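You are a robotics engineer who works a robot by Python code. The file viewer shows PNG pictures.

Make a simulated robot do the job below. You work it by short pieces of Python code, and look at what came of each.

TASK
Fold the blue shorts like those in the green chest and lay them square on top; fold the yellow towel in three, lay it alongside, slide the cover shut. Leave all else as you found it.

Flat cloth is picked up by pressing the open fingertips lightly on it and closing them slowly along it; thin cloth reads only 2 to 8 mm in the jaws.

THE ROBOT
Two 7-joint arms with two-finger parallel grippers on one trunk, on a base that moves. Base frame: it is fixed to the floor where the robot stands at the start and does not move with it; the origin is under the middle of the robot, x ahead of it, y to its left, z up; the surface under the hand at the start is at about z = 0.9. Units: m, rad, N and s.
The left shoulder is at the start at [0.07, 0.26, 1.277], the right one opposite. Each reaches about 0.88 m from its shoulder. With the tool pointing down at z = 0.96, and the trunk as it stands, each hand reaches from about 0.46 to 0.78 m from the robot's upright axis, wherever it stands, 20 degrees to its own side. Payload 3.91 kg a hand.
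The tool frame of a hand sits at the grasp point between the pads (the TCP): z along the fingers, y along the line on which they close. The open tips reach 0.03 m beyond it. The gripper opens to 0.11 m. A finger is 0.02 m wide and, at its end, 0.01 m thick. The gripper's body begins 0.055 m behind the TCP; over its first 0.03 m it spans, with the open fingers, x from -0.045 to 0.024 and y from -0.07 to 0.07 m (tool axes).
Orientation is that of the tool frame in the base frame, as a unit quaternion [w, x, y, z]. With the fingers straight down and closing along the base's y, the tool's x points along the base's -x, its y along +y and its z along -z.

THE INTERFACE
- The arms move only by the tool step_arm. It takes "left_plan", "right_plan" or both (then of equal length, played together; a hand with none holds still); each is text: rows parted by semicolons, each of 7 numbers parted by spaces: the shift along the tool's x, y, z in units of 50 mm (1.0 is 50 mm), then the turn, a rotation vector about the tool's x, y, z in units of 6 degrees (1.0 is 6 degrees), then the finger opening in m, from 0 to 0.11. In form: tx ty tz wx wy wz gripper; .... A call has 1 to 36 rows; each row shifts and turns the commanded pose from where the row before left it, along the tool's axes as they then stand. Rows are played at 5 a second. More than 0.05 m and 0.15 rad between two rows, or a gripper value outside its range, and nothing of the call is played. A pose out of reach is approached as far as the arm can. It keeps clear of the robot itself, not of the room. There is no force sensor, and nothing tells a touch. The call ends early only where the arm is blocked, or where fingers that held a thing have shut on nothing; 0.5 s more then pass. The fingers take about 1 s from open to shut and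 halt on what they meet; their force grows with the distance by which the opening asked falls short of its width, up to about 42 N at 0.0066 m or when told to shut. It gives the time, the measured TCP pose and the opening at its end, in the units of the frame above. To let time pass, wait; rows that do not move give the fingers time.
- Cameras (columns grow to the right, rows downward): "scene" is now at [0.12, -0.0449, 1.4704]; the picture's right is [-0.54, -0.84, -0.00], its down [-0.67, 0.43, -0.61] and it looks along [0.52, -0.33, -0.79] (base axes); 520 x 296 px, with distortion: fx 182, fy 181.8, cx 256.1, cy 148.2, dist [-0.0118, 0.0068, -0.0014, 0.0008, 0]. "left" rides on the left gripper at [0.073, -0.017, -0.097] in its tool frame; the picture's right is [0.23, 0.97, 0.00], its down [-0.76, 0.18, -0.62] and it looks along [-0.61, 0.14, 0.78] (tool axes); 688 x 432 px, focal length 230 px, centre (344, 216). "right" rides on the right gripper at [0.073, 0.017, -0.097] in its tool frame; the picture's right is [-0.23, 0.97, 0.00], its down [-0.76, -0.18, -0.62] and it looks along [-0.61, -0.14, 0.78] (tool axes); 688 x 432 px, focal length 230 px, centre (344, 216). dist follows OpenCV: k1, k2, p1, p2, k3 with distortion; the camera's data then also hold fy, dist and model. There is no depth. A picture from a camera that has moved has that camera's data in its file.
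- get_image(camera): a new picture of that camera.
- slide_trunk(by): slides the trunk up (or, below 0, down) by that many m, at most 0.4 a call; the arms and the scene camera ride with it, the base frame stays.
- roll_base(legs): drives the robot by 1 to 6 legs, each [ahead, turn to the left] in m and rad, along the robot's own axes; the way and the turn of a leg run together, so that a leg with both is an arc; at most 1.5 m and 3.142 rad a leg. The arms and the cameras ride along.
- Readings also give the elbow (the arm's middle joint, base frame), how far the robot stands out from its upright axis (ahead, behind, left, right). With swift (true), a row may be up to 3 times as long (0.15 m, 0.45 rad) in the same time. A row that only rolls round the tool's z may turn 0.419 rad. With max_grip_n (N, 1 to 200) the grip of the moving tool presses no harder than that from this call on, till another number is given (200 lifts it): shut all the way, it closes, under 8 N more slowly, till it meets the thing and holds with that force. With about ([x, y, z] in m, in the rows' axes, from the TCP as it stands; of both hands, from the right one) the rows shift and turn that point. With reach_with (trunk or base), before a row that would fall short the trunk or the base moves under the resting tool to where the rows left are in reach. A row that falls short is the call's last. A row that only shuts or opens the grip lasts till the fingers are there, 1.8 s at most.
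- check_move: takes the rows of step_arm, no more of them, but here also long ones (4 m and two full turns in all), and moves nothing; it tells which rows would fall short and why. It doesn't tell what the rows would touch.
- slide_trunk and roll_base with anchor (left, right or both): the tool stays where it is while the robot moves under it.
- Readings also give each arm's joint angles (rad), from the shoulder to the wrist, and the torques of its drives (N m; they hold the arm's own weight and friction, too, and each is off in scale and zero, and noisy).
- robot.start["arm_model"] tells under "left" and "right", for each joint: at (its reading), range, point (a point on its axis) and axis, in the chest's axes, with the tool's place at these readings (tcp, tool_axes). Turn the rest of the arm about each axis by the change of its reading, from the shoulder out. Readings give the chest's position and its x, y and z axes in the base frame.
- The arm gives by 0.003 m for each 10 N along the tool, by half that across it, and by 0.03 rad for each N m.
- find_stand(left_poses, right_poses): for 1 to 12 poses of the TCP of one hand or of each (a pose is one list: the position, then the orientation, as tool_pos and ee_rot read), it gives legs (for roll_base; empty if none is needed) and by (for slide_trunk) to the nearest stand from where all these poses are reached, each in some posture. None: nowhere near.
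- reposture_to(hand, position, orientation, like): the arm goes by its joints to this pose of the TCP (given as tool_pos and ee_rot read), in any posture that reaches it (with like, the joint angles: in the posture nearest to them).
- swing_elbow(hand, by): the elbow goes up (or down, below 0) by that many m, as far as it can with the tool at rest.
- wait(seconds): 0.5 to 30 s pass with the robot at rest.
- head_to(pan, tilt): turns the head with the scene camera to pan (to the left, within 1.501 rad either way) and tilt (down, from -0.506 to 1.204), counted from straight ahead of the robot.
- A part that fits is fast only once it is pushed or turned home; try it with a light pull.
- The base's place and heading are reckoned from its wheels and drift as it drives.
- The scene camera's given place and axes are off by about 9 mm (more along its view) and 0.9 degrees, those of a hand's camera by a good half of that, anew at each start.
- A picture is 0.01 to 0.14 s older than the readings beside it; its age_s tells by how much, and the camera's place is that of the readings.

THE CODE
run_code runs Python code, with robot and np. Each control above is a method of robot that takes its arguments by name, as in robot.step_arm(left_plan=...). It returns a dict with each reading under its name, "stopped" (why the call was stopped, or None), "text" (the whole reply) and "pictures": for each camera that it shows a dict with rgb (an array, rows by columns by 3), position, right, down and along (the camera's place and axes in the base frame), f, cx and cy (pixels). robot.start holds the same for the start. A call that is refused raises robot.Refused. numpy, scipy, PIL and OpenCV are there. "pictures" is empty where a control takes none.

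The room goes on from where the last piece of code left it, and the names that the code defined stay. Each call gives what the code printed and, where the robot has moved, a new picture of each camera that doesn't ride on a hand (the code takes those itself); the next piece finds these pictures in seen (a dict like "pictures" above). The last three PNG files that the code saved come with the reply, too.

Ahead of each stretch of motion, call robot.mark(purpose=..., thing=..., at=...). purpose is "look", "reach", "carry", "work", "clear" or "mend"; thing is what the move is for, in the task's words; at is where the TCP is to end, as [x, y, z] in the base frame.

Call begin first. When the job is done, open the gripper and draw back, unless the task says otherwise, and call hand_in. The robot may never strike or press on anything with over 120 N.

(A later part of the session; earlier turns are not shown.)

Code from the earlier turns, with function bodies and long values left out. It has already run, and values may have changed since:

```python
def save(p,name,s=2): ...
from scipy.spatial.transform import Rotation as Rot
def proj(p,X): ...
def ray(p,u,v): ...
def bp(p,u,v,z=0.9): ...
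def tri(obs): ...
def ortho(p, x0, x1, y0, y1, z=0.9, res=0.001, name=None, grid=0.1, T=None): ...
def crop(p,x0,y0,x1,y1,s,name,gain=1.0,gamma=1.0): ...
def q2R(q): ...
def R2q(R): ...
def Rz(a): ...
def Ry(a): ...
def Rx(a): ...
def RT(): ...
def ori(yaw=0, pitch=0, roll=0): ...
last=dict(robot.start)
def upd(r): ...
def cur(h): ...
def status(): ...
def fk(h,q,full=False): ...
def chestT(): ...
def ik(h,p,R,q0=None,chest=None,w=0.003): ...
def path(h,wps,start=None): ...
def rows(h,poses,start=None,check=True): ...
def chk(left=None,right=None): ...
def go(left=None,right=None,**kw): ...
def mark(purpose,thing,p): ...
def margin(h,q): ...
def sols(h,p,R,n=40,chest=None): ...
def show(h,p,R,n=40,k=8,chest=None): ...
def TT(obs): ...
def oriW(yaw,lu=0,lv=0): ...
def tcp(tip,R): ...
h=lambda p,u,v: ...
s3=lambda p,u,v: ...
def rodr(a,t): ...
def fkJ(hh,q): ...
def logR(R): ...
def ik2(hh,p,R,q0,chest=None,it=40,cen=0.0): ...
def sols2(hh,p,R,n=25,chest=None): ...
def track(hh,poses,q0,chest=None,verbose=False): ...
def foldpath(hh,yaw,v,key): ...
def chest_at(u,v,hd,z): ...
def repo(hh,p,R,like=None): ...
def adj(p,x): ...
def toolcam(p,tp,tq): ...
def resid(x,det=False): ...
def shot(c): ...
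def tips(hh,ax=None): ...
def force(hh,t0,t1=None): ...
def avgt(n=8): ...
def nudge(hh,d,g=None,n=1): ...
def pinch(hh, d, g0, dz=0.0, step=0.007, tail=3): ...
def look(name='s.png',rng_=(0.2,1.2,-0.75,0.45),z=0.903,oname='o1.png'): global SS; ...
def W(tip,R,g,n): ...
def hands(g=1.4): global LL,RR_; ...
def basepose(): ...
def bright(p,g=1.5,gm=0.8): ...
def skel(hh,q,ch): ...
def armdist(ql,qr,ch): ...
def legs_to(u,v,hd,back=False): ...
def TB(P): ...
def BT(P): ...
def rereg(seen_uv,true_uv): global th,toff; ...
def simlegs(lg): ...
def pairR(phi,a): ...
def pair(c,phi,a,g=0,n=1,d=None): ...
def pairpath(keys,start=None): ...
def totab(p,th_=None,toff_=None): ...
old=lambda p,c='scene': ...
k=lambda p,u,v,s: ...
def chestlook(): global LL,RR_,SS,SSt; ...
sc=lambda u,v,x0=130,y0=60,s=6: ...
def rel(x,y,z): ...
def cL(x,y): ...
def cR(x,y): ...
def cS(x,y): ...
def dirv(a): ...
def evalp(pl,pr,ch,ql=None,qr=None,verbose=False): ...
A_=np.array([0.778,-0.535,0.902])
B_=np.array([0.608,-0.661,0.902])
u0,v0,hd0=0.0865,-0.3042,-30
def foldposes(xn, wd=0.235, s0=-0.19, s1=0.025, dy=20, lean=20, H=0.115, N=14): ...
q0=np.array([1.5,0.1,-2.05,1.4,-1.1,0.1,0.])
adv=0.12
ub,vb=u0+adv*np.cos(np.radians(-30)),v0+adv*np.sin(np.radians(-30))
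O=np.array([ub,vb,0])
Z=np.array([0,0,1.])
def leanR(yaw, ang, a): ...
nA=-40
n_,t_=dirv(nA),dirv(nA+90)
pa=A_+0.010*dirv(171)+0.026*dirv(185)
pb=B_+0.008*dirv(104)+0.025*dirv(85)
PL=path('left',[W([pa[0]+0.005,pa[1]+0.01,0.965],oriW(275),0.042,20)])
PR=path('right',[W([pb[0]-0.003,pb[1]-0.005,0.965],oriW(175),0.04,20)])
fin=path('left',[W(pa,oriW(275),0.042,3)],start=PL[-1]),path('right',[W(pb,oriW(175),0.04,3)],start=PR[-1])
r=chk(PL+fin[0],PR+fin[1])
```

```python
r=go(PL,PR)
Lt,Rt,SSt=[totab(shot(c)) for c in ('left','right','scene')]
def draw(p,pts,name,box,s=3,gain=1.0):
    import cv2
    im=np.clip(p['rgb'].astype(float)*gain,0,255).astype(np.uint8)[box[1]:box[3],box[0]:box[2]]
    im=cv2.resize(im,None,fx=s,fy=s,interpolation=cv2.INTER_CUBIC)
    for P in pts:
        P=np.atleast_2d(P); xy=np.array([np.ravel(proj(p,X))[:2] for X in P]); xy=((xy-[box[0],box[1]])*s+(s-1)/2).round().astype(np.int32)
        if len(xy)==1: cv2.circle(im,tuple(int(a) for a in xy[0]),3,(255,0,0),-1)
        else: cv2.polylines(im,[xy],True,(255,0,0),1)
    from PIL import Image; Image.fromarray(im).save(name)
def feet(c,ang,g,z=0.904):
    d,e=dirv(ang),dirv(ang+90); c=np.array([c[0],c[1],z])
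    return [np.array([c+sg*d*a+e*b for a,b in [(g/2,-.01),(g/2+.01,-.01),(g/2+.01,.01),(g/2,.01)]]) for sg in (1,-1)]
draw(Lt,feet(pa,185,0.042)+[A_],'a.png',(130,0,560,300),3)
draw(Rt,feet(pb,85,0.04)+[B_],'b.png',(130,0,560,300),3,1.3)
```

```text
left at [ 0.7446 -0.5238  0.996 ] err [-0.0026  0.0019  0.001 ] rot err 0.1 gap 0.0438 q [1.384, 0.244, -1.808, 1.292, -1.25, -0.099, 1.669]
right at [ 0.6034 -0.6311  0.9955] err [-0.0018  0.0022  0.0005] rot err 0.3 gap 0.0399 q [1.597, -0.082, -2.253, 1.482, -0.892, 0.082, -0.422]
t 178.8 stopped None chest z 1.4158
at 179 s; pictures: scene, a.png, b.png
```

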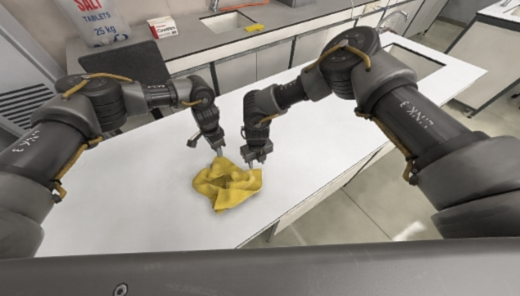

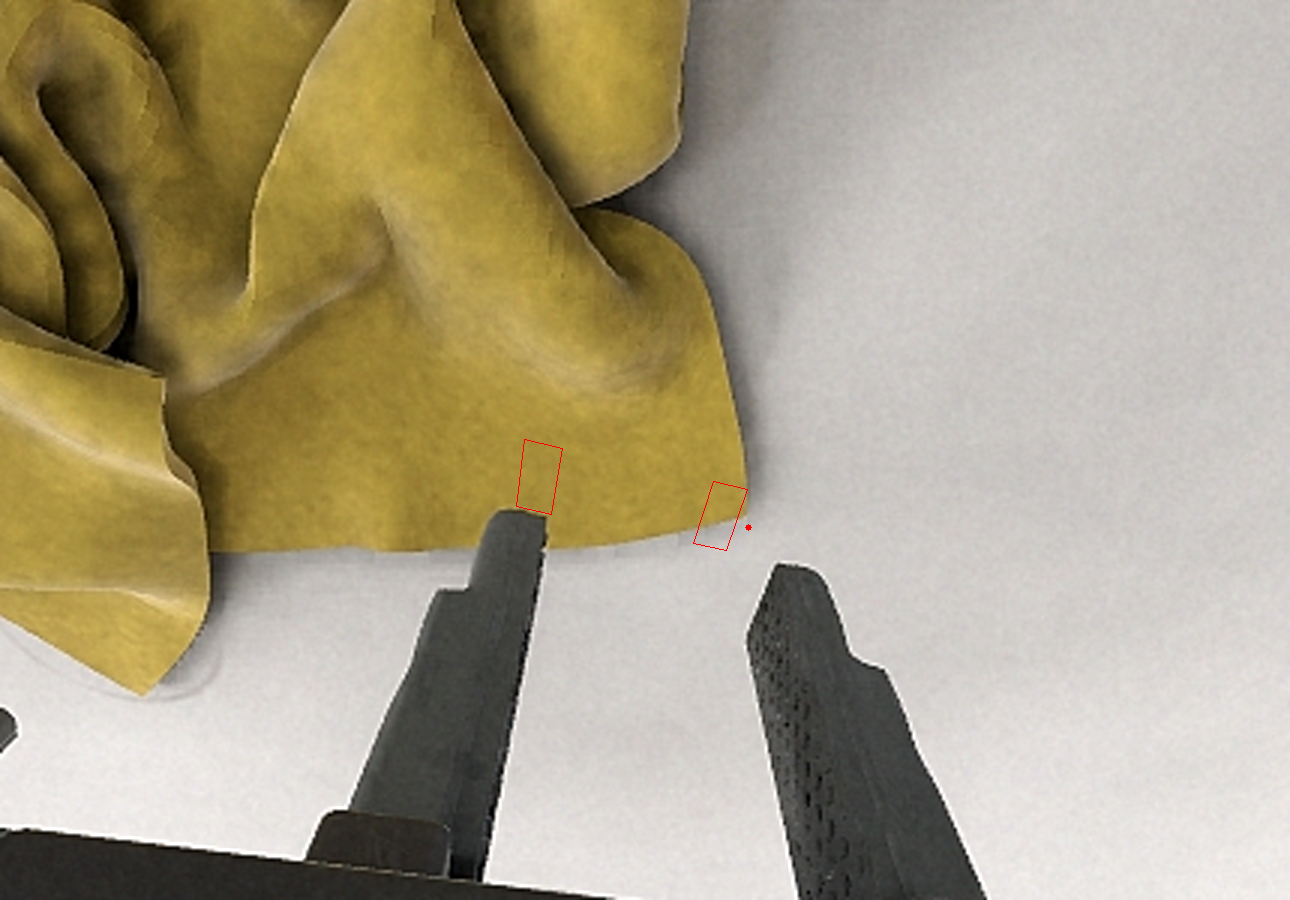

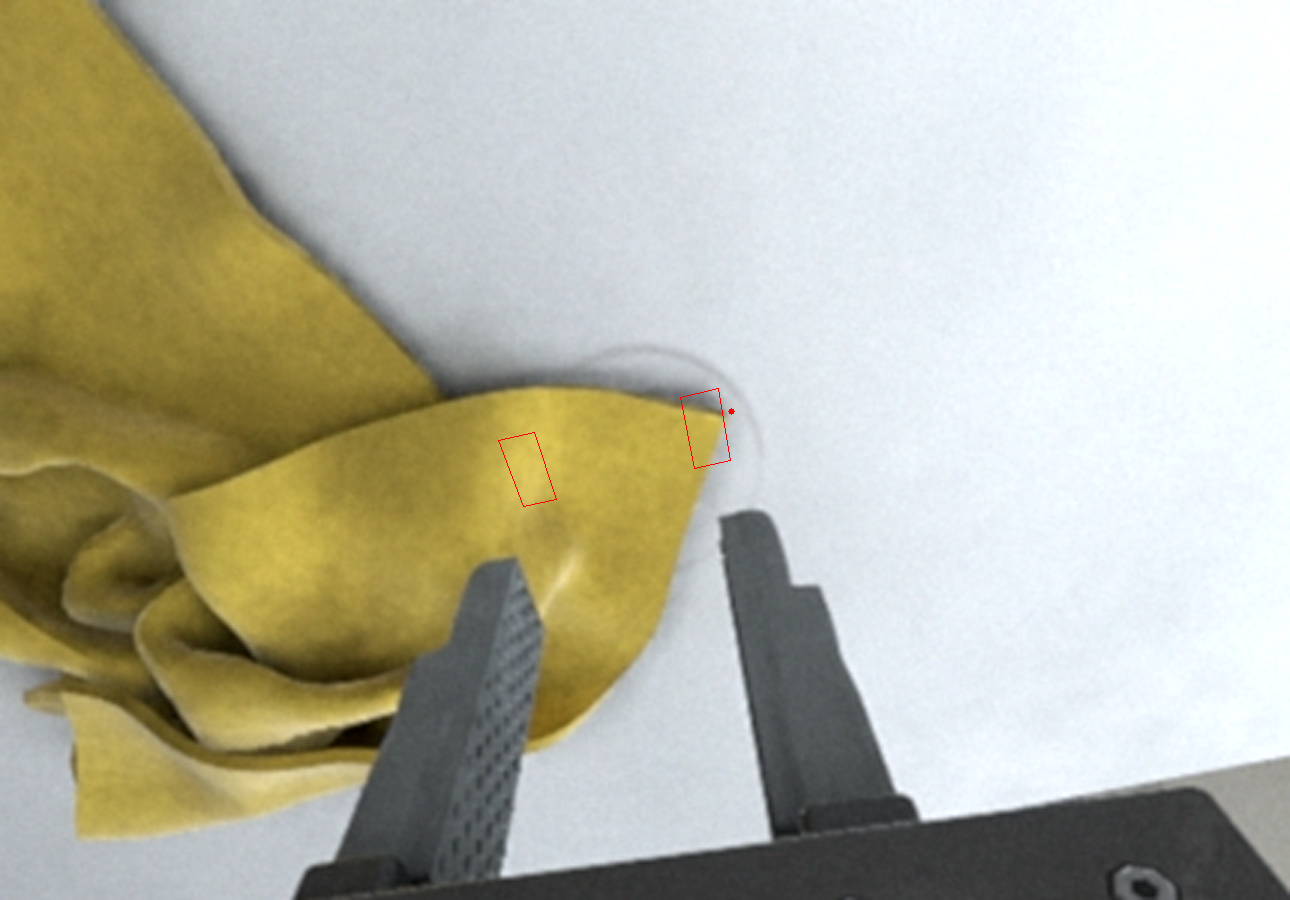

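```python
def px(p,box,s,x,y): return (p,box[0]+(x-(s-1)/2)/s,box[1]+(y-(s-1)/2)/s)
bx=(130,0,560,300)
A2=bp(*px(Lt,bx,3,747,516),0.904); B2=bp(*px(Rt,bx,3,722,415),0.904); print(A2,B2, tri([px(Rt,bx,3,722,415),px(Lt,bx,3,145,695)]))
pa=A2+0.012*dirv(171)+0.026*dirv(185); pb=B2+0.010*dirv(104)+0.025*dirv(85); pa[2]=pb[2]=0.9025
mark('reach','yellow towel',tcp((pa+pb)/2,oriW(180)))
tl0,tr0=last['left_joint torques'],last['right_joint torques']
PL=path('left',[W(pa+[0,0,0.014],oriW(275),0.043,3),W(pa,oriW(275),0.043,3)])
PR=path('right',[W(pb+[0,0,0.014],oriW(175),0.04,3),W(pb,oriW(175),0.04,3)])
r=go(PL,PR); print(force('left',tl0),force('right',tr0))
Lt,Rt=[totab(shot(c)) for c in ('left','right')]
draw(Lt,[],'a.png',(200,40,500,280),3); draw(Rt,[],'b.png',(200,40,500,280),3,1.3)
```

```text
[ 0.77551447 -0.53081817  0.904     ] [ 0.60847805 -0.65837108  0.904     ] (array([ 0.60691022, -0.65799987,  0.90467578]), [array([0.1, 2.3]), array([2. , 0.2])])
left at [ 0.7366 -0.5318  0.9342] err [-0.0011 -0.0006  0.0017] rot err 0.2 gap 0.0417 q [1.281, 0.178, -1.857, 1.133, -1.145, -0.122, 1.583]
right at [ 0.6085 -0.6237  0.9355] err [0.0002 0.0001 0.003 ] rot err 0.8 gap 0.0399 q [1.388, -0.075, -2.138, 1.286, -0.981, -0.035, -0.611]
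t 180.5 stopped None chest z 1.4157
[ 1.5 -1.9  3.4] [ 0.2 -2.7  7.2]
at 181 s; pictures: scene, a.png, b.png
```

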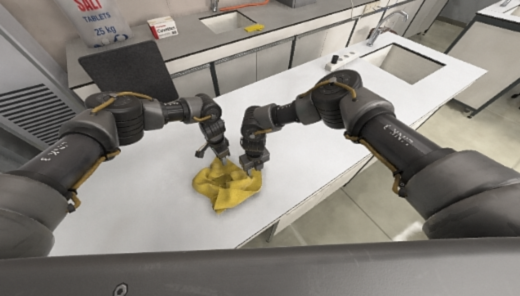

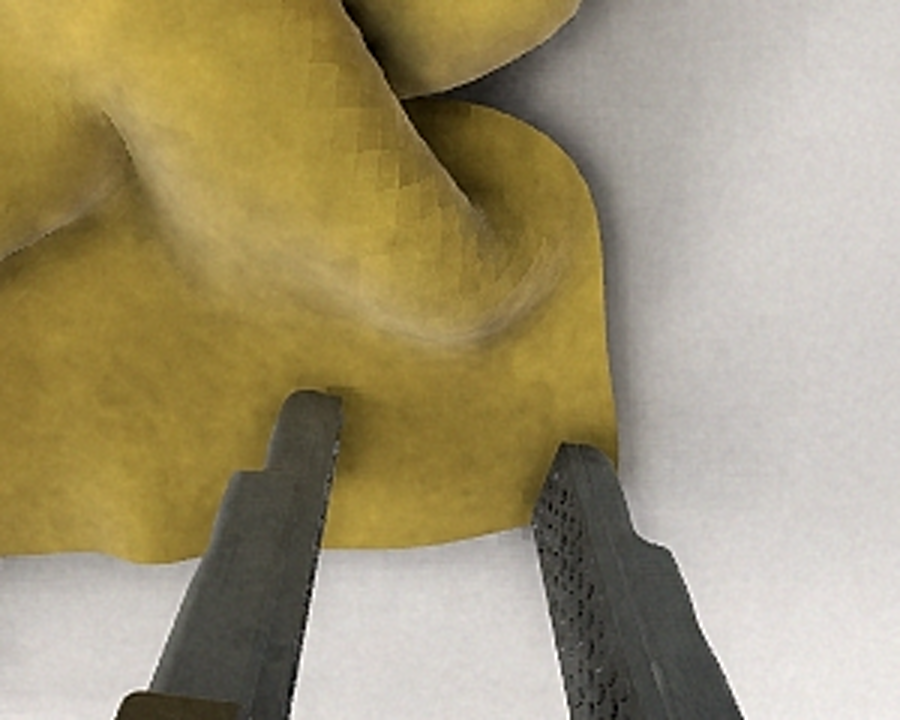

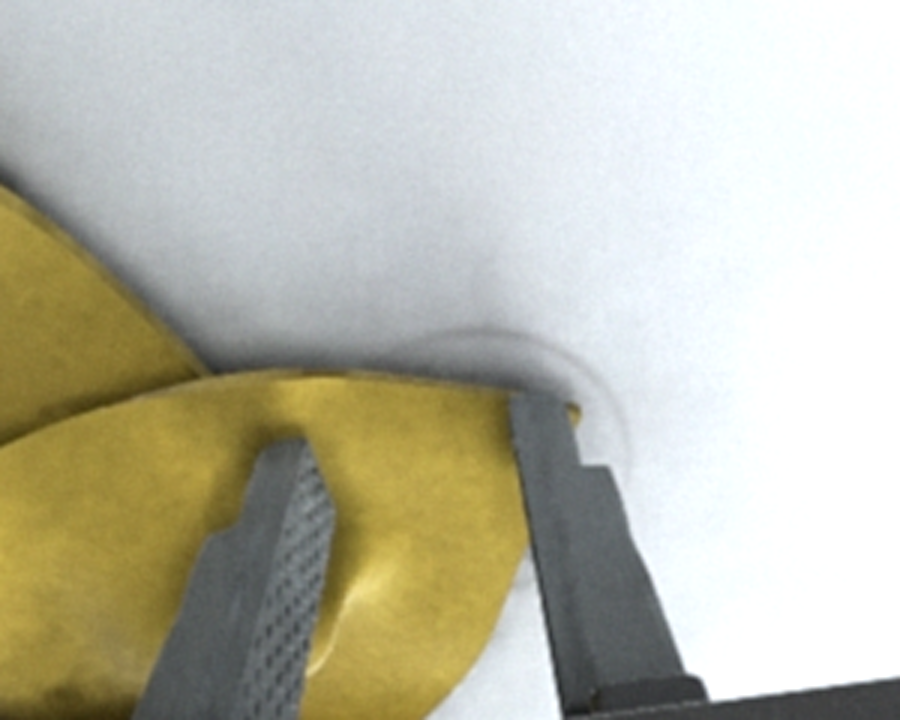

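```python
mark('work','yellow towel',[0.66,-0.57,0.99])
PL=pinch('left',dirv(185),0.043,dz=-0.0008,step=0.0073,tail=2); PR=pinch('right',dirv(85),0.040,dz=0,step=0.0066,tail=2); print(len(PL),len(PR))
eL,eR=PL[-1],PR[-1]
PL+=path('left',[(eL[0]+[0.0,0.015,0.06],eL[1],0,4)],start=eL); PR+=path('right',[(eR[0]+[-0.015,-0.012,0.06],eR[1],0,4)],start=eR)
r=go(PL,PR)
Lt,Rt=[totab(shot(c)) for c in ('left','right')]
draw(Lt,[],'a.png',(130,0,560,300),3); draw(Rt,[],'b.png',(130,0,560,300),3,1.3)
```

```text
6 6
left at [ 0.7188 -0.5182  0.9924] err [ 0.0016  0.0003 -0.001 ] rot err 0.3 gap 0.0045 q [1.37, 0.258, -1.803, 1.4, -1.26, -0.145, 1.756]
right at [ 0.5955 -0.618   0.9937] err [ 0.0005 -0.0002 -0.0018] rot err 0.3 gap 0.0057 q [1.492, -0.026, -2.059, 1.492, -1.073, -0.049, -0.489]
t 183.5 stopped None chest z 1.4156
at 184 s; pictures: scene, a.png, b.png
```

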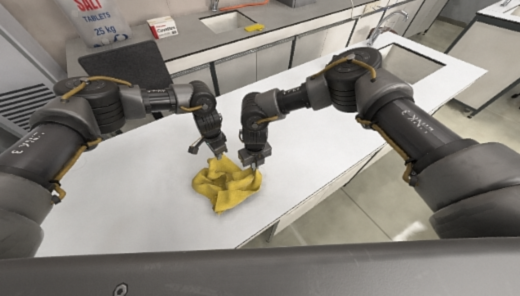

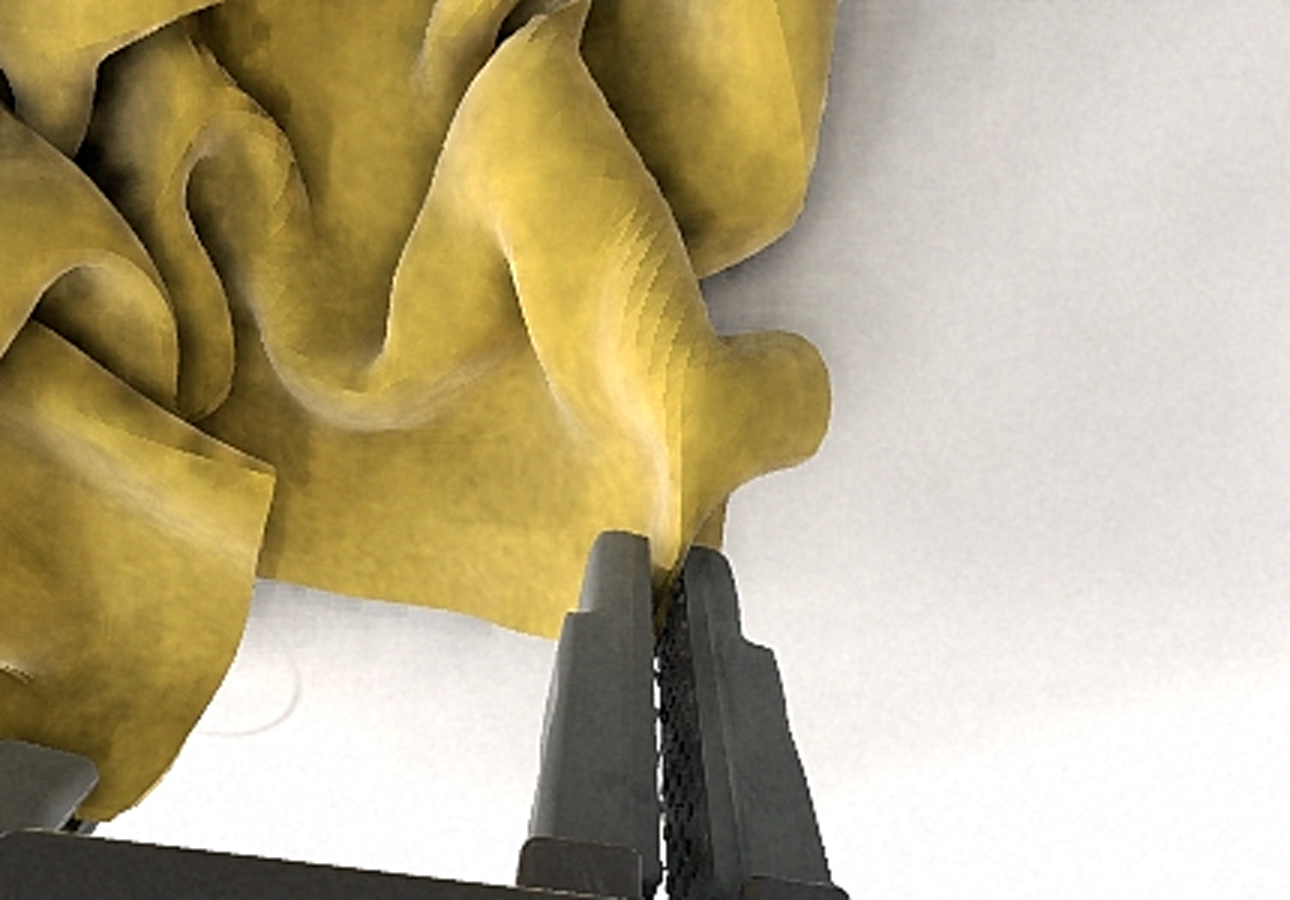

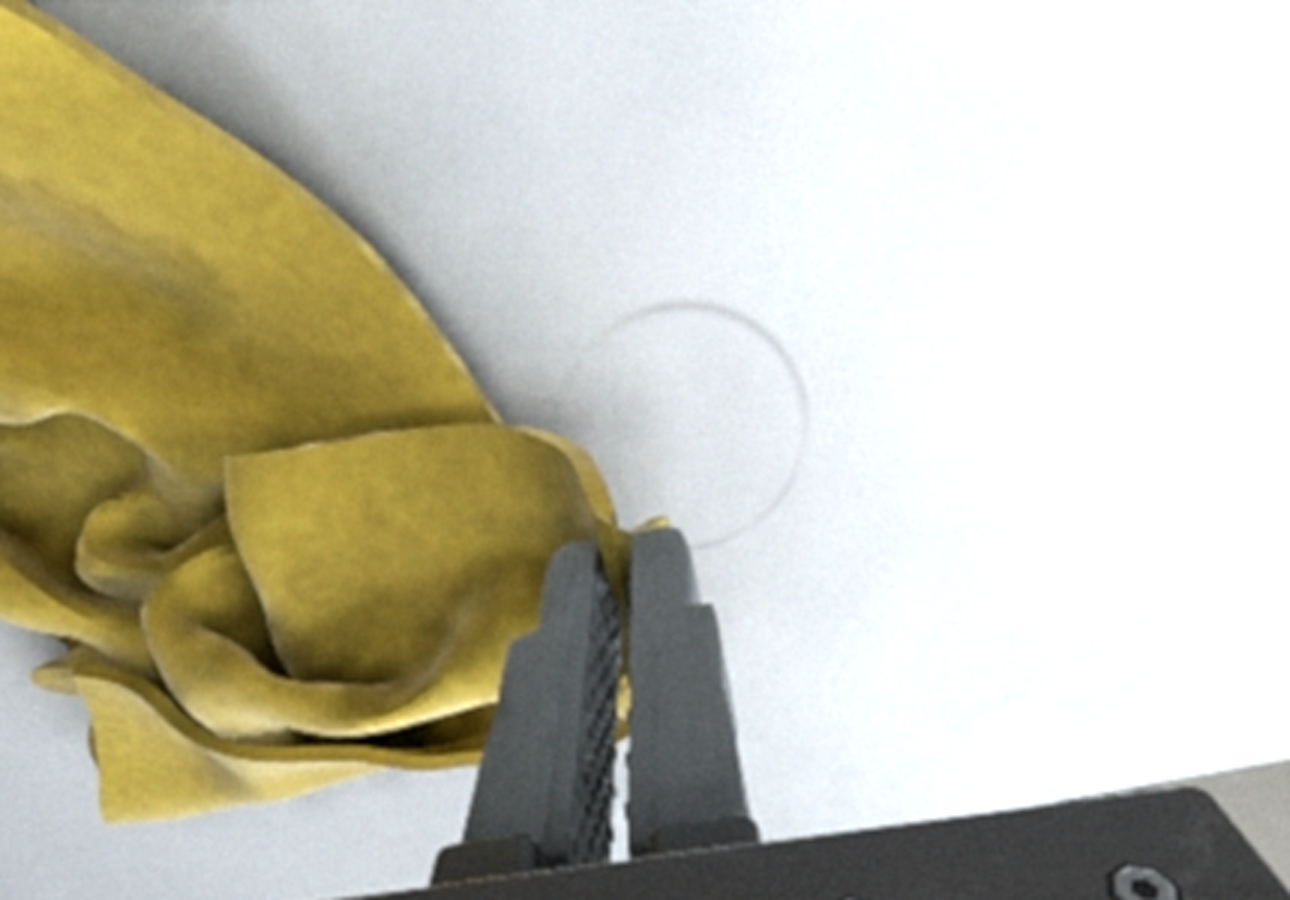

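```python
O=np.array([basepose()[0],basepose()[1],0.]); nA=-40; n_,t_=dirv(nA),dirv(nA+90)
def NT(n,t,z): return O+n*n_+t*t_+z*Z
def toNT(P): P=np.array(P)-O; return np.array([P@n_,P@t_,P[2]])
mark('work','yellow towel',NT(0.39,0.17,1.26))
PL=path('left',[W(NT(0.47,0.27,1.08),oriW(282),0,5),W(NT(0.39,0.32,1.23),oriW(290),0,7)])
PR=path('right',[W(NT(0.46,0.04,1.08),oriW(171),0,5),W(NT(0.39,0.03,1.23),oriW(166),0,7)])
r=chk(PL,PR)
if 'every row' in r['text']:
    r=go(PL,PR)
    Lt,Rt,SSt=[totab(shot(c)) for c in ('left','right','scene')]
    save(Lt,'a.png',2); save(Rt,'b.png',2); crop(SSt,100,30,400,260,4,'c.png')
```

```text
every row is in reach
left at [ 0.6928 -0.3646  1.2588] err [ 0.0002  0.0007 -0.0012] rot err 0.2 gap 0.0045 q [2.15, 0.651, -1.99, 2.204, -1.258, 0.332, 2.384]
right at [ 0.5075 -0.5869  1.2603] err [0.0013 0.0005 0.0003] rot err 0.3 gap 0.0057 q [2.075, 0.096, -1.765, 2.103, -1.185, 0.365, 0.173]
t 187.1 stopped None chest z 1.4156
at 189 s; pictures: scene, a.png, b.png, c.png
```

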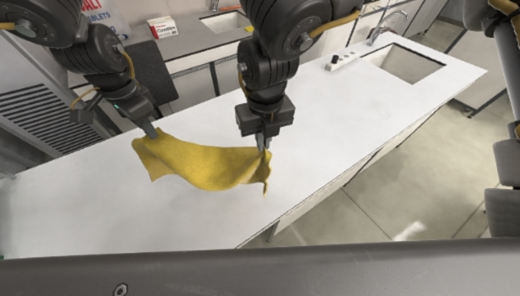

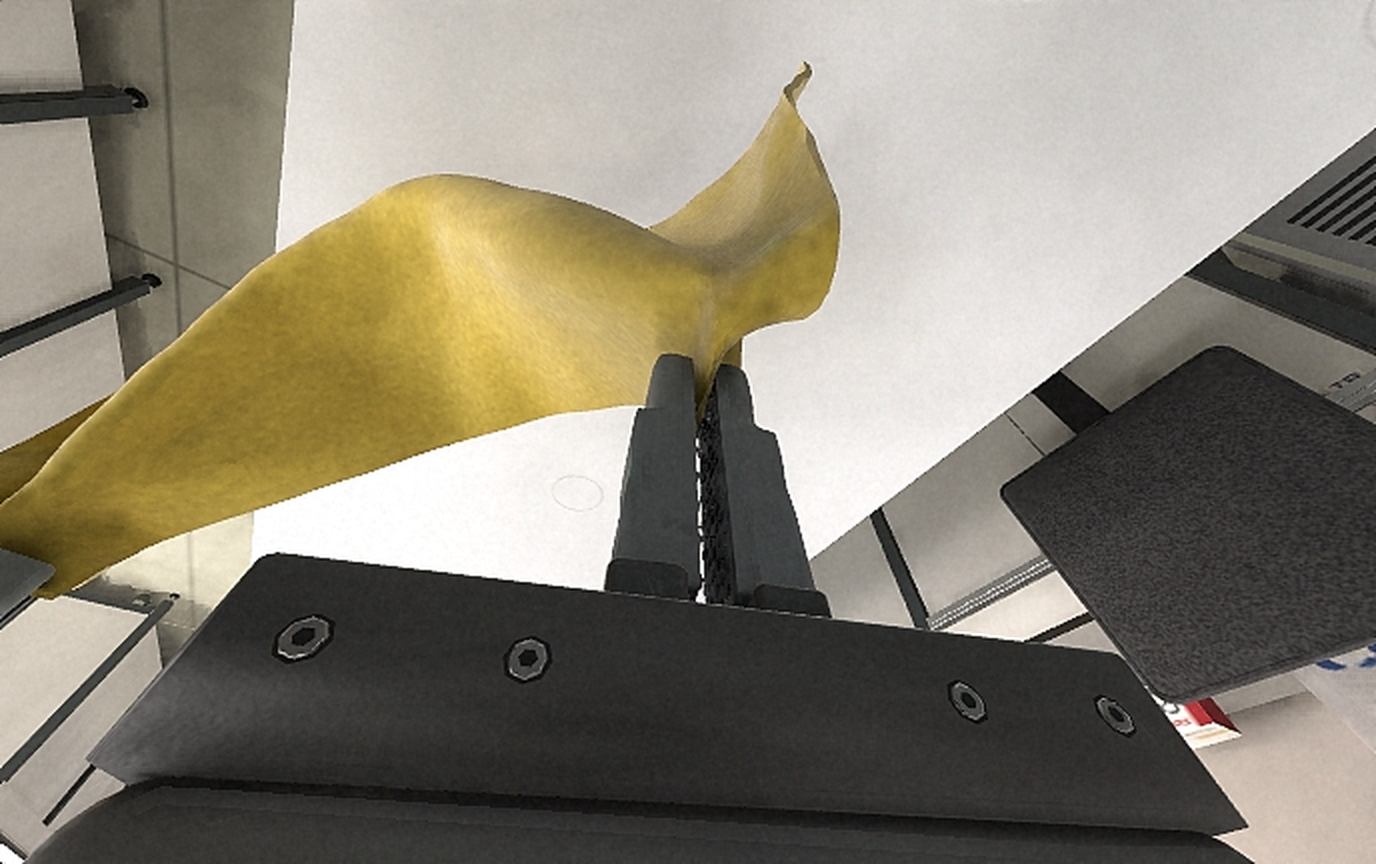

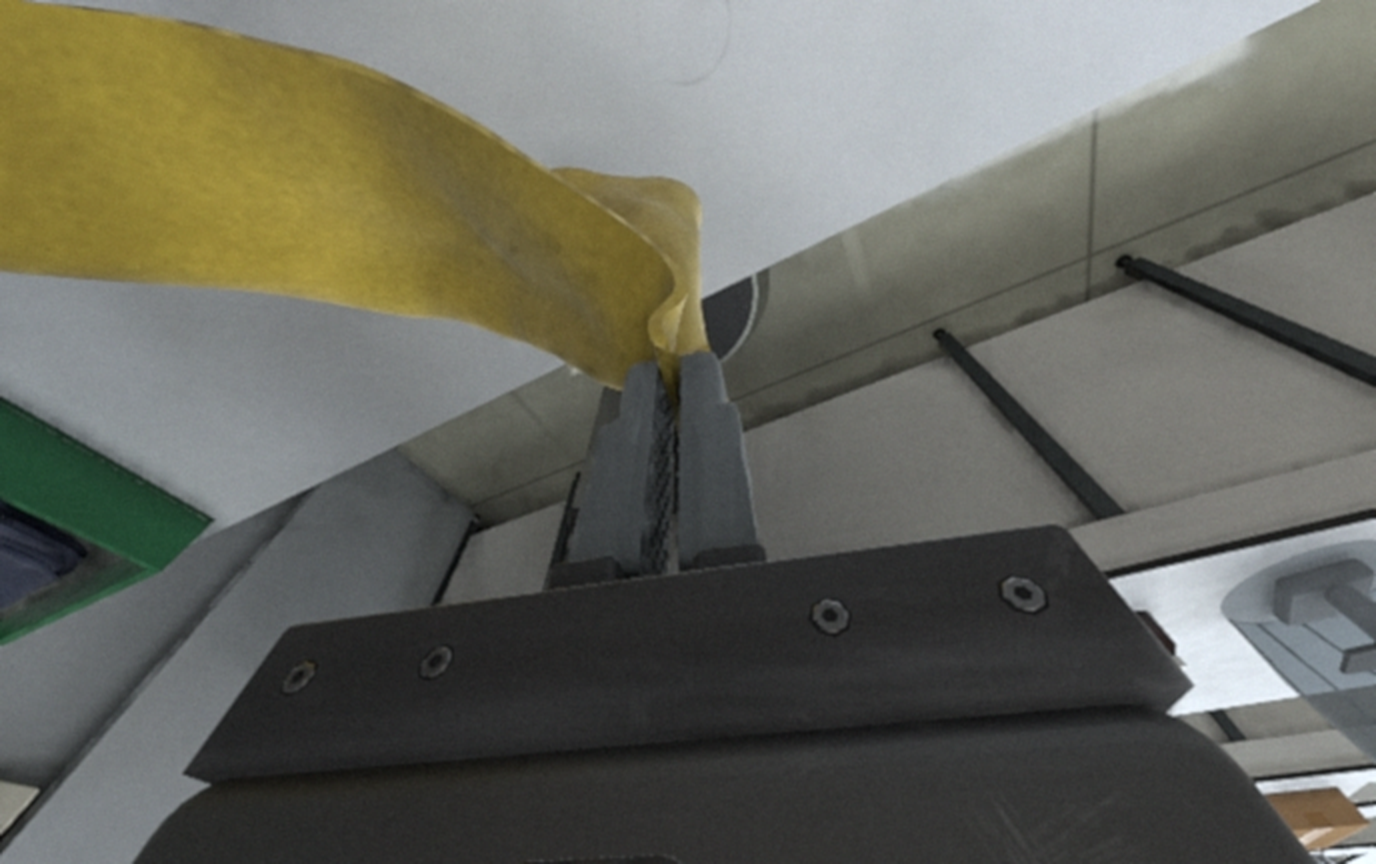

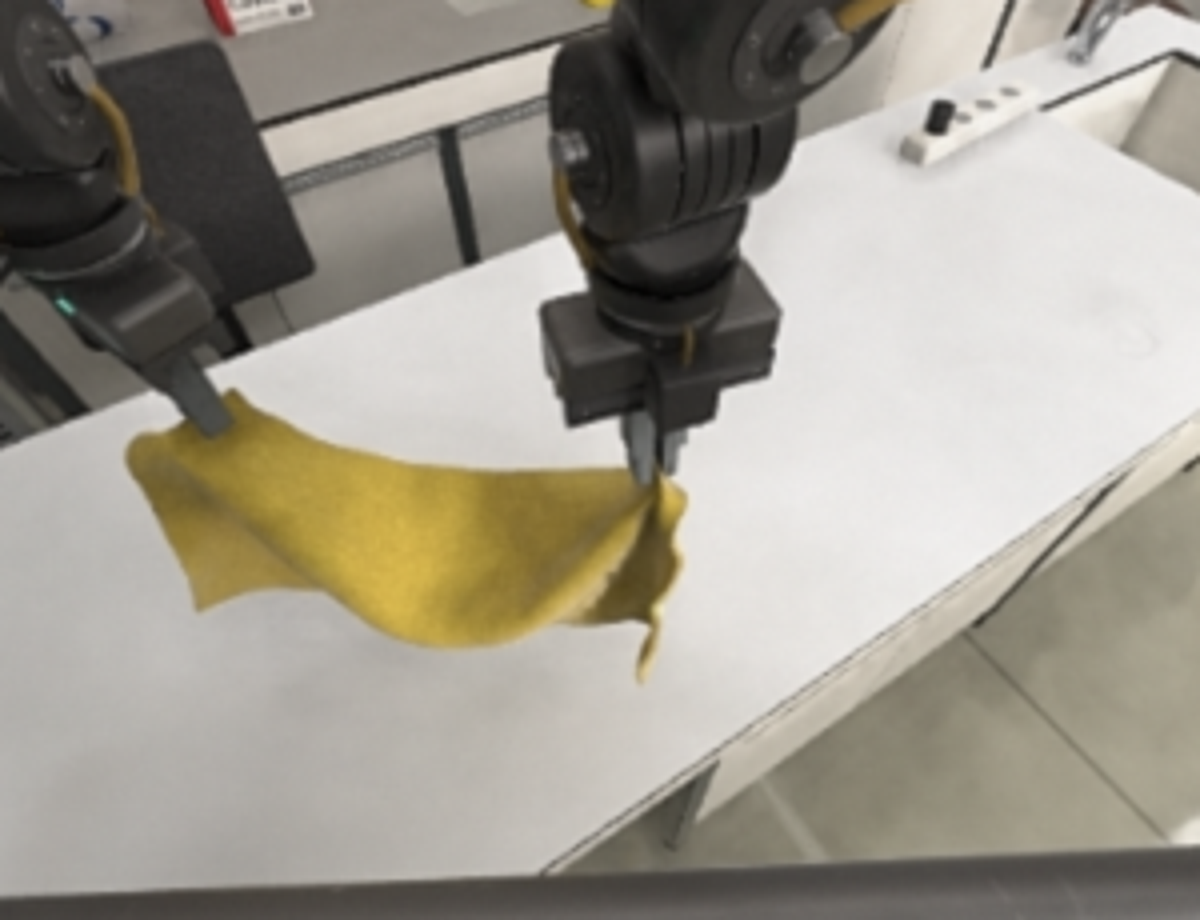

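```python
def cS(x,y): return (SSt,100+x/4-0.375,30+y/4-0.375)
def dens(pl,n=200):
    pl=np.array(pl,float); s=np.r_[0,np.cumsum(np.linalg.norm(np.diff(pl,axis=0),axis=1))]; ss=np.linspace(0,s[-1],n)
    return np.c_[np.interp(ss,s,pl[:,0]),np.interp(ss,s,pl[:,1])]
def match(o,curve):
    best=None
    for c in curve:
        X,res=tri([o,c]); e=sum(np.linalg.norm(r_) for r_ in res)
        if best is None or e<best[0]: best=(e,X)
    return best
sc=[cS(*q) for q in dens([(235,392),(260,412),(300,435),(350,452),(400,462),(520,470),(630,468),(660,468)],80)]
for q in [(640,405),(560,413),(480,436),(400,462),(330,487),(260,510),(150,545),(50,598)]:
    e,X=match(h(Lt,*q),sc); print('L',q,toNT(X).round(3),round(e,1))
for q in [(620,388),(550,352),(470,322),(300,296),(150,283),(0,272)]:
    e,X=match(h(Rt,*q),sc); print('R',q,toNT(X).round(3),round(e,1))
X,res=tri([h(Lt,805,63),cS(198,610)]); print('D',toNT(X).round(3),res)
print(toNT(cur('left')[0]),toNT(cur('right')[0]))
```

```text
L (640, 405) [0.506 0.241 1.044] 0.0
L (560, 413) [0.433 0.233 1.149] 0.7
L (480, 436) [0.429 0.191 1.157] 0.0
L (400, 462) [0.373 0.24  1.251] 0.1
L (330, 487) [0.433 0.094 1.162] 0.1
L (260, 510) [0.358 0.235 1.28 ] 0.0
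L (150, 545) [0.415 0.028 1.2  ] 0.7
L (50, 598) [0.346 0.233 1.307] 0.8
R (620, 388) [0.388 0.048 1.232] 1.0
R (550, 352) [0.39  0.072 1.224] 1.2
R (470, 322) [0.391 0.098 1.217] 1.2
R (300, 296) [0.388 0.146 1.217] 1.1
R (150, 283) [0.384 0.184 1.219] 0.7
R (0, 272) [0.383 0.215 1.226] 1.5
D [0.334 0.395 1.047] [array([-1.1,  3. ]), array([-0.7,  0.5])]
[0.38974932 0.32065373 1.2588    ] [0.39072693 0.03121847 1.2603    ]
at 189 s; pictures: none, as the robot has not moved
```

```python
scp=np.array([c[1:] for c in [cS(*q) for q in dens([(235,392),(260,412),(300,435),(350,452),(400,462),(520,470),(630,468),(660,468)],300)]])
lcp=dens([(700,410),(640,405),(560,413),(480,436),(400,462),(330,487),(260,510),(150,545),(50,598)],300)/2-0.25
rcp=[(680,290),(655,245),(600,205),(540,165),(450,112),(370,72),(290,52),(210,28),(100,10),(30,1)]
E=[]
for q in rcp:
    o=h(Rt,*q); d=ray(*o); d/=np.linalg.norm(d); best=[]
    for tt in np.arange(0.08,0.5,0.002):
        X=Rt['position']+tt*d
        e1=np.linalg.norm(scp-proj(SSt,X),axis=1).min(); e2=np.linalg.norm(lcp-proj(Lt,X),axis=1).min(); best.append((e1+e2*0.5,e1,e2,tt))
    b=min(best); X=Rt['position']+b[3]*d; E.append(toNT(X)); print(q,toNT(X).round(3),np.round(b[1:3],1))
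E=np.array(E); P=np.vstack([[0.39,0.031,1.23],E[2:],[0.39,0.32,1.23]]); print(np.linalg.norm(np.diff(P,axis=0),axis=1).sum())
```

```text
(680, 290) [0.412 0.035 1.206] [1.  0.2]
(655, 245) [0.419 0.046 1.191] [0.2 0.6]
(600, 205) [0.425 0.066 1.18 ] [0.3 0.4]
(540, 165) [0.43  0.089 1.168] [0.2 0.5]
(450, 112) [0.435 0.125 1.151] [0.2 0.6]
(370, 72) [0.44  0.155 1.142] [0.2 0.8]
(290, 52) [0.439 0.182 1.14 ] [0.5 0.3]
(210, 28) [0.44  0.208 1.138] [0.4 0.7]
(100, 10) [0.437 0.238 1.143] [0.3 0.3]
(30, 1) [0.435 0.253 1.149] [0.1 0.4]
0.3825686538211001
at 189 s; pictures: none, as the robot has not moved
```

```python
tB=0.03; tA=tB+0.368
def RL(yaw,a): return leanR(yaw,nA,a)
def RR(yaw,a): return leanR(yaw,nA+90,a)
PL=path('left',[W(NT(0.335,tA,1.175),RL(292,0),0,6),W(NT(0.40,tA,1.095),RL(292,3),0,4),W(NT(0.52,tA,0.985),RL(292,10),0,5),W(NT(0.62,tA,0.922),RL(292,14),0,5)])
PR=path('right',[W(NT(0.335,tB,1.175),RR(166,5),0,6),W(NT(0.40,tB,1.095),RR(166,12),0,4),W(NT(0.52,tB,0.985),RR(166,22),0,5),W(NT(0.62,tB,0.922),RR(166,30),0,5)])
ch=chest_at(O[0],O[1],basepose()[2],1.416)
o,ql,qr=evalp(PL,PR,ch); print(o,ql.round(2),qr.round(2))
PL2=path('left',[W(NT(0.5,0.2,1.0),oriW(294),0,8),W(NT(0.435,tB-0.01,0.902),oriW(294),0,6)],start=PL[-1]); PR2=[PR[-1]]*len(PL2)
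o,ql2,qr2=evalp(PL2,PR2,ch,ql,qr); print(o,ql2.round(2),qr2.round(2))
r=chk(PL,PR); r=chk(PL+PL2,PR+PR2)
```

```text
{'eL': 0.0, 'eR': 0.0, 'mL': 0.181, 'mR': 0.198, 'd': 0.312} [ 1.35  0.39 -2.01  0.94 -0.81  0.02  1.56] [ 1.29  0.29 -1.96  1.08 -0.58  0.24 -0.96]
{'eL': 0.0, 'eR': 0.0, 'mL': 0.187, 'mR': 0.617, 'd': 0.18} [ 1.3  -0.21 -2.04  1.28 -1.1  -0.14  2.47] [ 1.25  0.3  -1.84  1.06 -0.67  0.2  -1.05]
every row is in reach
every row is in reach
at 192 s; pictures: scene
```

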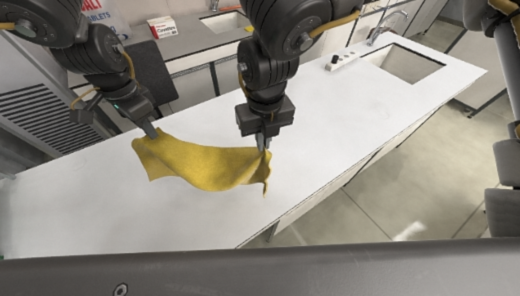

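```python
mark('work','yellow towel',NT(0.62,0.21,0.95))
r=go(PL,PR)
Lt,Rt,SSt=[totab(shot(c)) for c in ('left','right','scene')]
save(Lt,'a.png',2); save(Rt,'b.png',2); crop(SSt,130,70,350,250,5,'c.png')
```

```text
left at [ 0.9141 -0.4481  0.9515] err [0.0008 0.0005 0.0004] rot err 0.3 gap 0.0045 q [1.408, 0.377, -2.171, 0.99, -0.721, 0.073, 1.677]
right at [ 0.6722 -0.7473  0.949 ] err [-0.0005 -0.0006  0.001 ] rot err 0.4 gap 0.0036 q [1.312, 0.293, -2.014, 1.119, -0.536, 0.239, -0.922]
t 197.2 stopped None chest z 1.4161
at 197 s; pictures: scene, a.png, b.png, c.png
```

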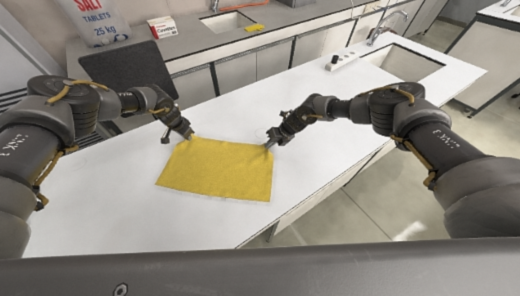

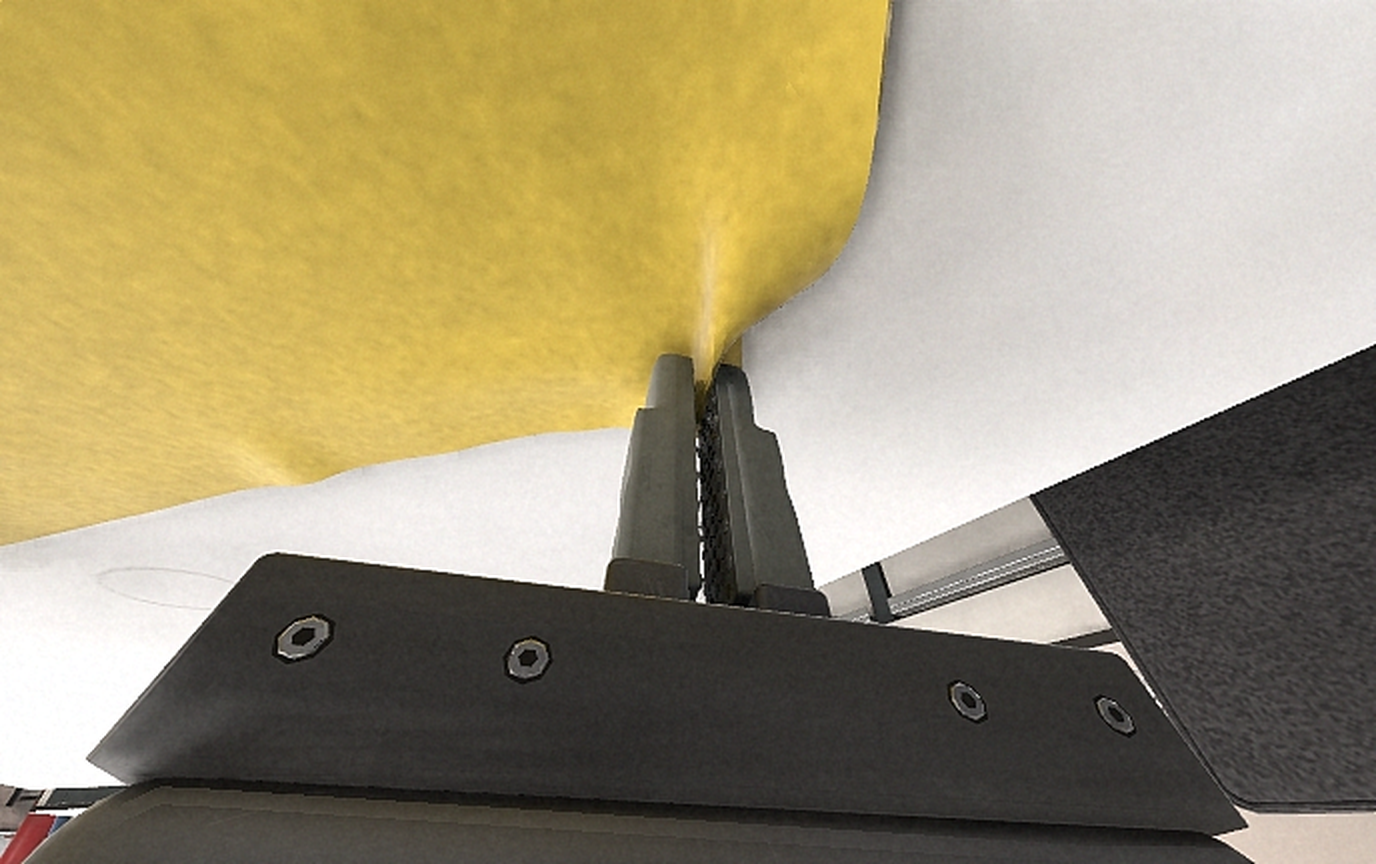

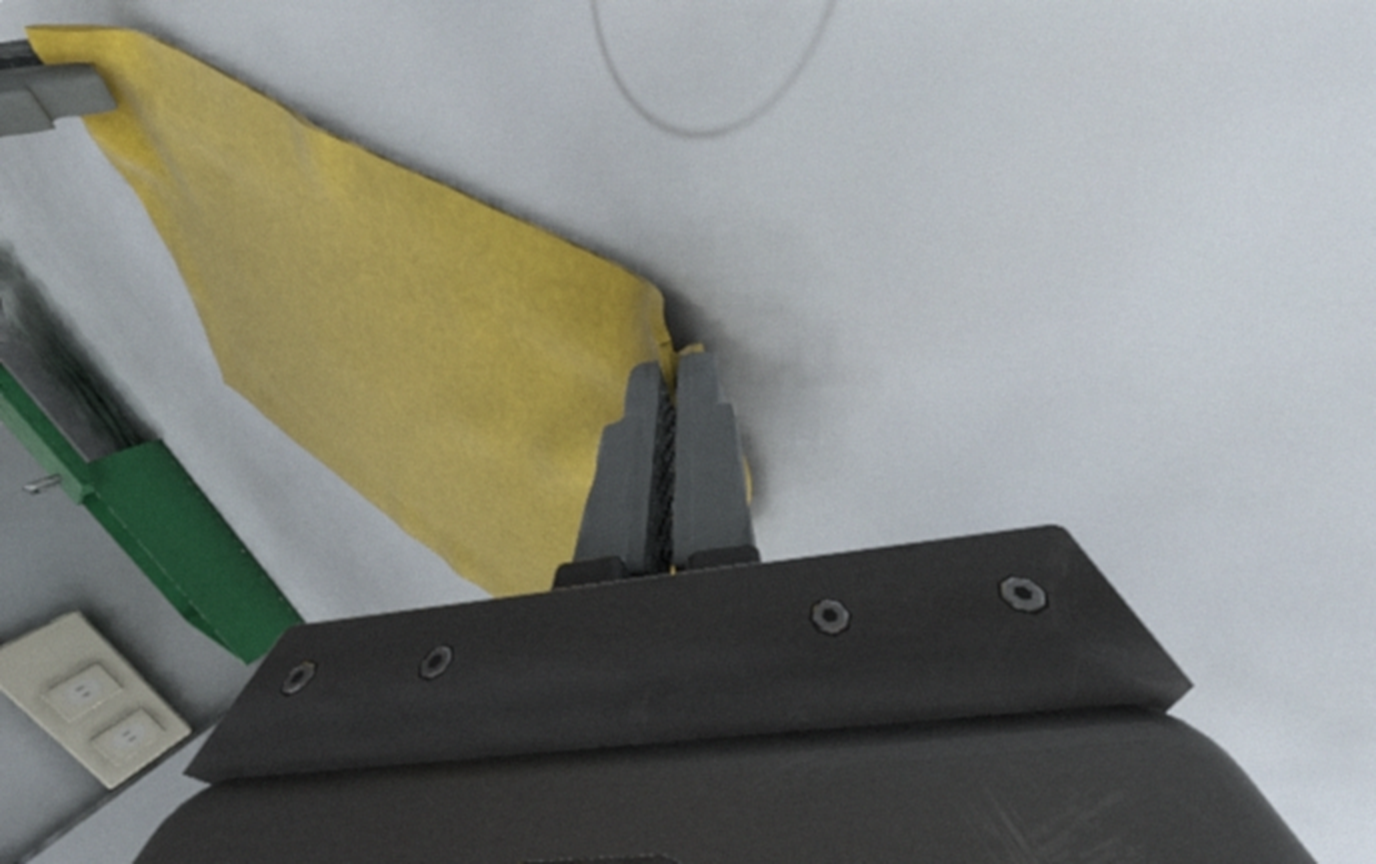

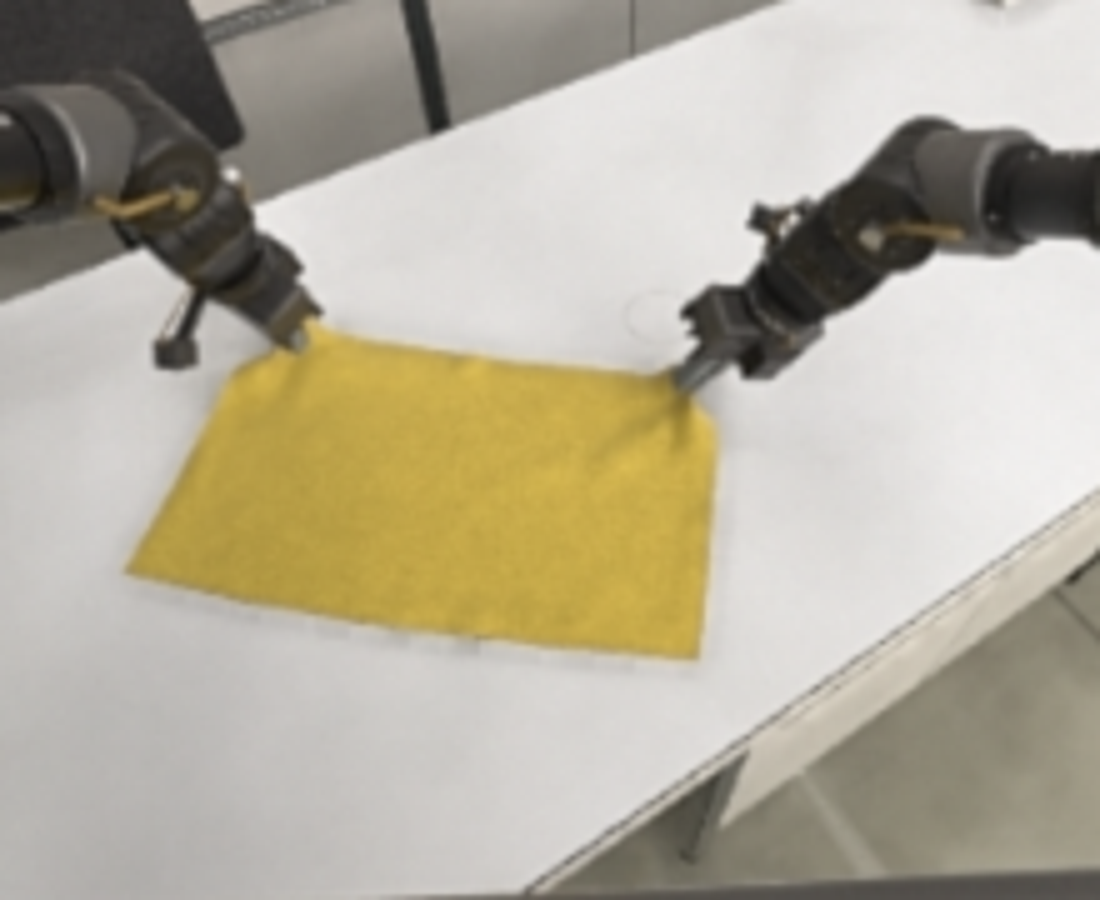

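```python
def cS(x,y): return (SSt,130+(x-2)/5,70+(y-2)/5)
Cc=bp(*cS(699,659),0.903); Dc=bp(*cS(124,572),0.903); print('C',Cc.round(4),toNT(Cc).round(4),'D',Dc.round(4),toNT(Dc).round(4),np.linalg.norm(Cc-Dc))
print('D right cam',toNT(bp(*h(Rt,225,381),0.903)).round(4), toNT(tri([h(Rt,225,381),cS(124,572)])[0]).round(4))
for q in [(250,605),(400,629),(550,647),(718,430),(710,540),(230,378),(180,475),(400,344),(480,356),(560,367),(640,374)]:
    print(q,toNT(bp(*cS(*q),0.904)).round(3))
for q in [(140,35),(320,128),(450,186),(600,256),(660,290)]:
    print('R',q,toNT(bp(*h(Rt,*q),0.905)).round(3))
for q in [(0,545),(240,490),(400,460),(540,434),(892,0),(875,150)]:
    print('L',q,toNT(bp(*h(Lt,*q),0.905)).round(3))
```

```text
C [ 0.4687 -0.6044  0.903 ] [ 0.3722 -0.0071  0.903 ] D [ 0.7847 -0.2496  0.903 ] [0.3863 0.4678 0.903 ] 0.4751060283832218
D right cam [0.3857 0.4703 0.903 ] [0.3866 0.4682 0.9032]
(250, 605) [0.371 0.354 0.904]
(400, 629) [0.367 0.229 0.904]
(550, 647) [0.367 0.109 0.904]
(718, 430) [ 0.586 -0.007  0.904]
(710, 540) [ 0.475 -0.008  0.904]
(230, 378) [0.588 0.455 0.904]
(180, 475) [0.48  0.459 0.904]
(400, 344) [0.648 0.306 0.904]
(480, 356) [0.643 0.226 0.904]
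(560, 367) [0.639 0.147 0.904]
(640, 374) [0.64  0.07  0.904]
R (140, 35) [0.647 0.37  0.905]
R (320, 128) [0.642 0.228 0.905]
R (450, 186) [0.642 0.149 0.905]
R (600, 256) [0.641 0.077 0.905]
R (660, 290) [0.639 0.052 0.905]
L (0, 545) [0.638 0.06  0.905]
L (240, 490) [0.637 0.199 0.905]
L (400, 460) [0.64  0.274 0.905]
L (540, 434) [0.642 0.333 0.905]
L (892, 0) [0.548 0.454 0.905]
L (875, 150) [0.573 0.453 0.905]
at 197 s; pictures: none, as the robot has not moved
```

```python
pc=Cc+0.010*dirv(5)+0.025*dirv(24); pc[2]=0.9022
mark('reach','yellow towel',tcp(pc,oriW(294)))
PL=path('left',[W(NT(0.62,tA+0.008,0.925),RL(292,14),0.03,3),W(NT(0.60,tA,0.98),RL(292,10),0.04,3),W(NT(0.47,0.17,1.0),RL(294,2),0.04,8),W(pc+[0,0.004,0.05],oriW(294),0.04,6)])
r=chk(PL)
if 'every row' in r['text']:
    r=go(PL)
    Lt,SSt=[totab(shot(c)) for c in ('left','scene')]
    draw(Lt,feet(pc,24,0.04)+[Cc],'a.png',bx,3); crop(SSt,130,70,350,250,5,'c.png')
```

```text
every row is in reach
left at [ 0.5009 -0.5882  0.9814] err [-0.0006  0.0012 -0.0008] rot err 0.3 gap 0.0402 q [1.405, -0.164, -2.004, 1.637, -1.175, -0.192, 2.744]
t 202.1 stopped None chest z 1.4148
at 202 s; pictures: scene, a.png, c.png
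```

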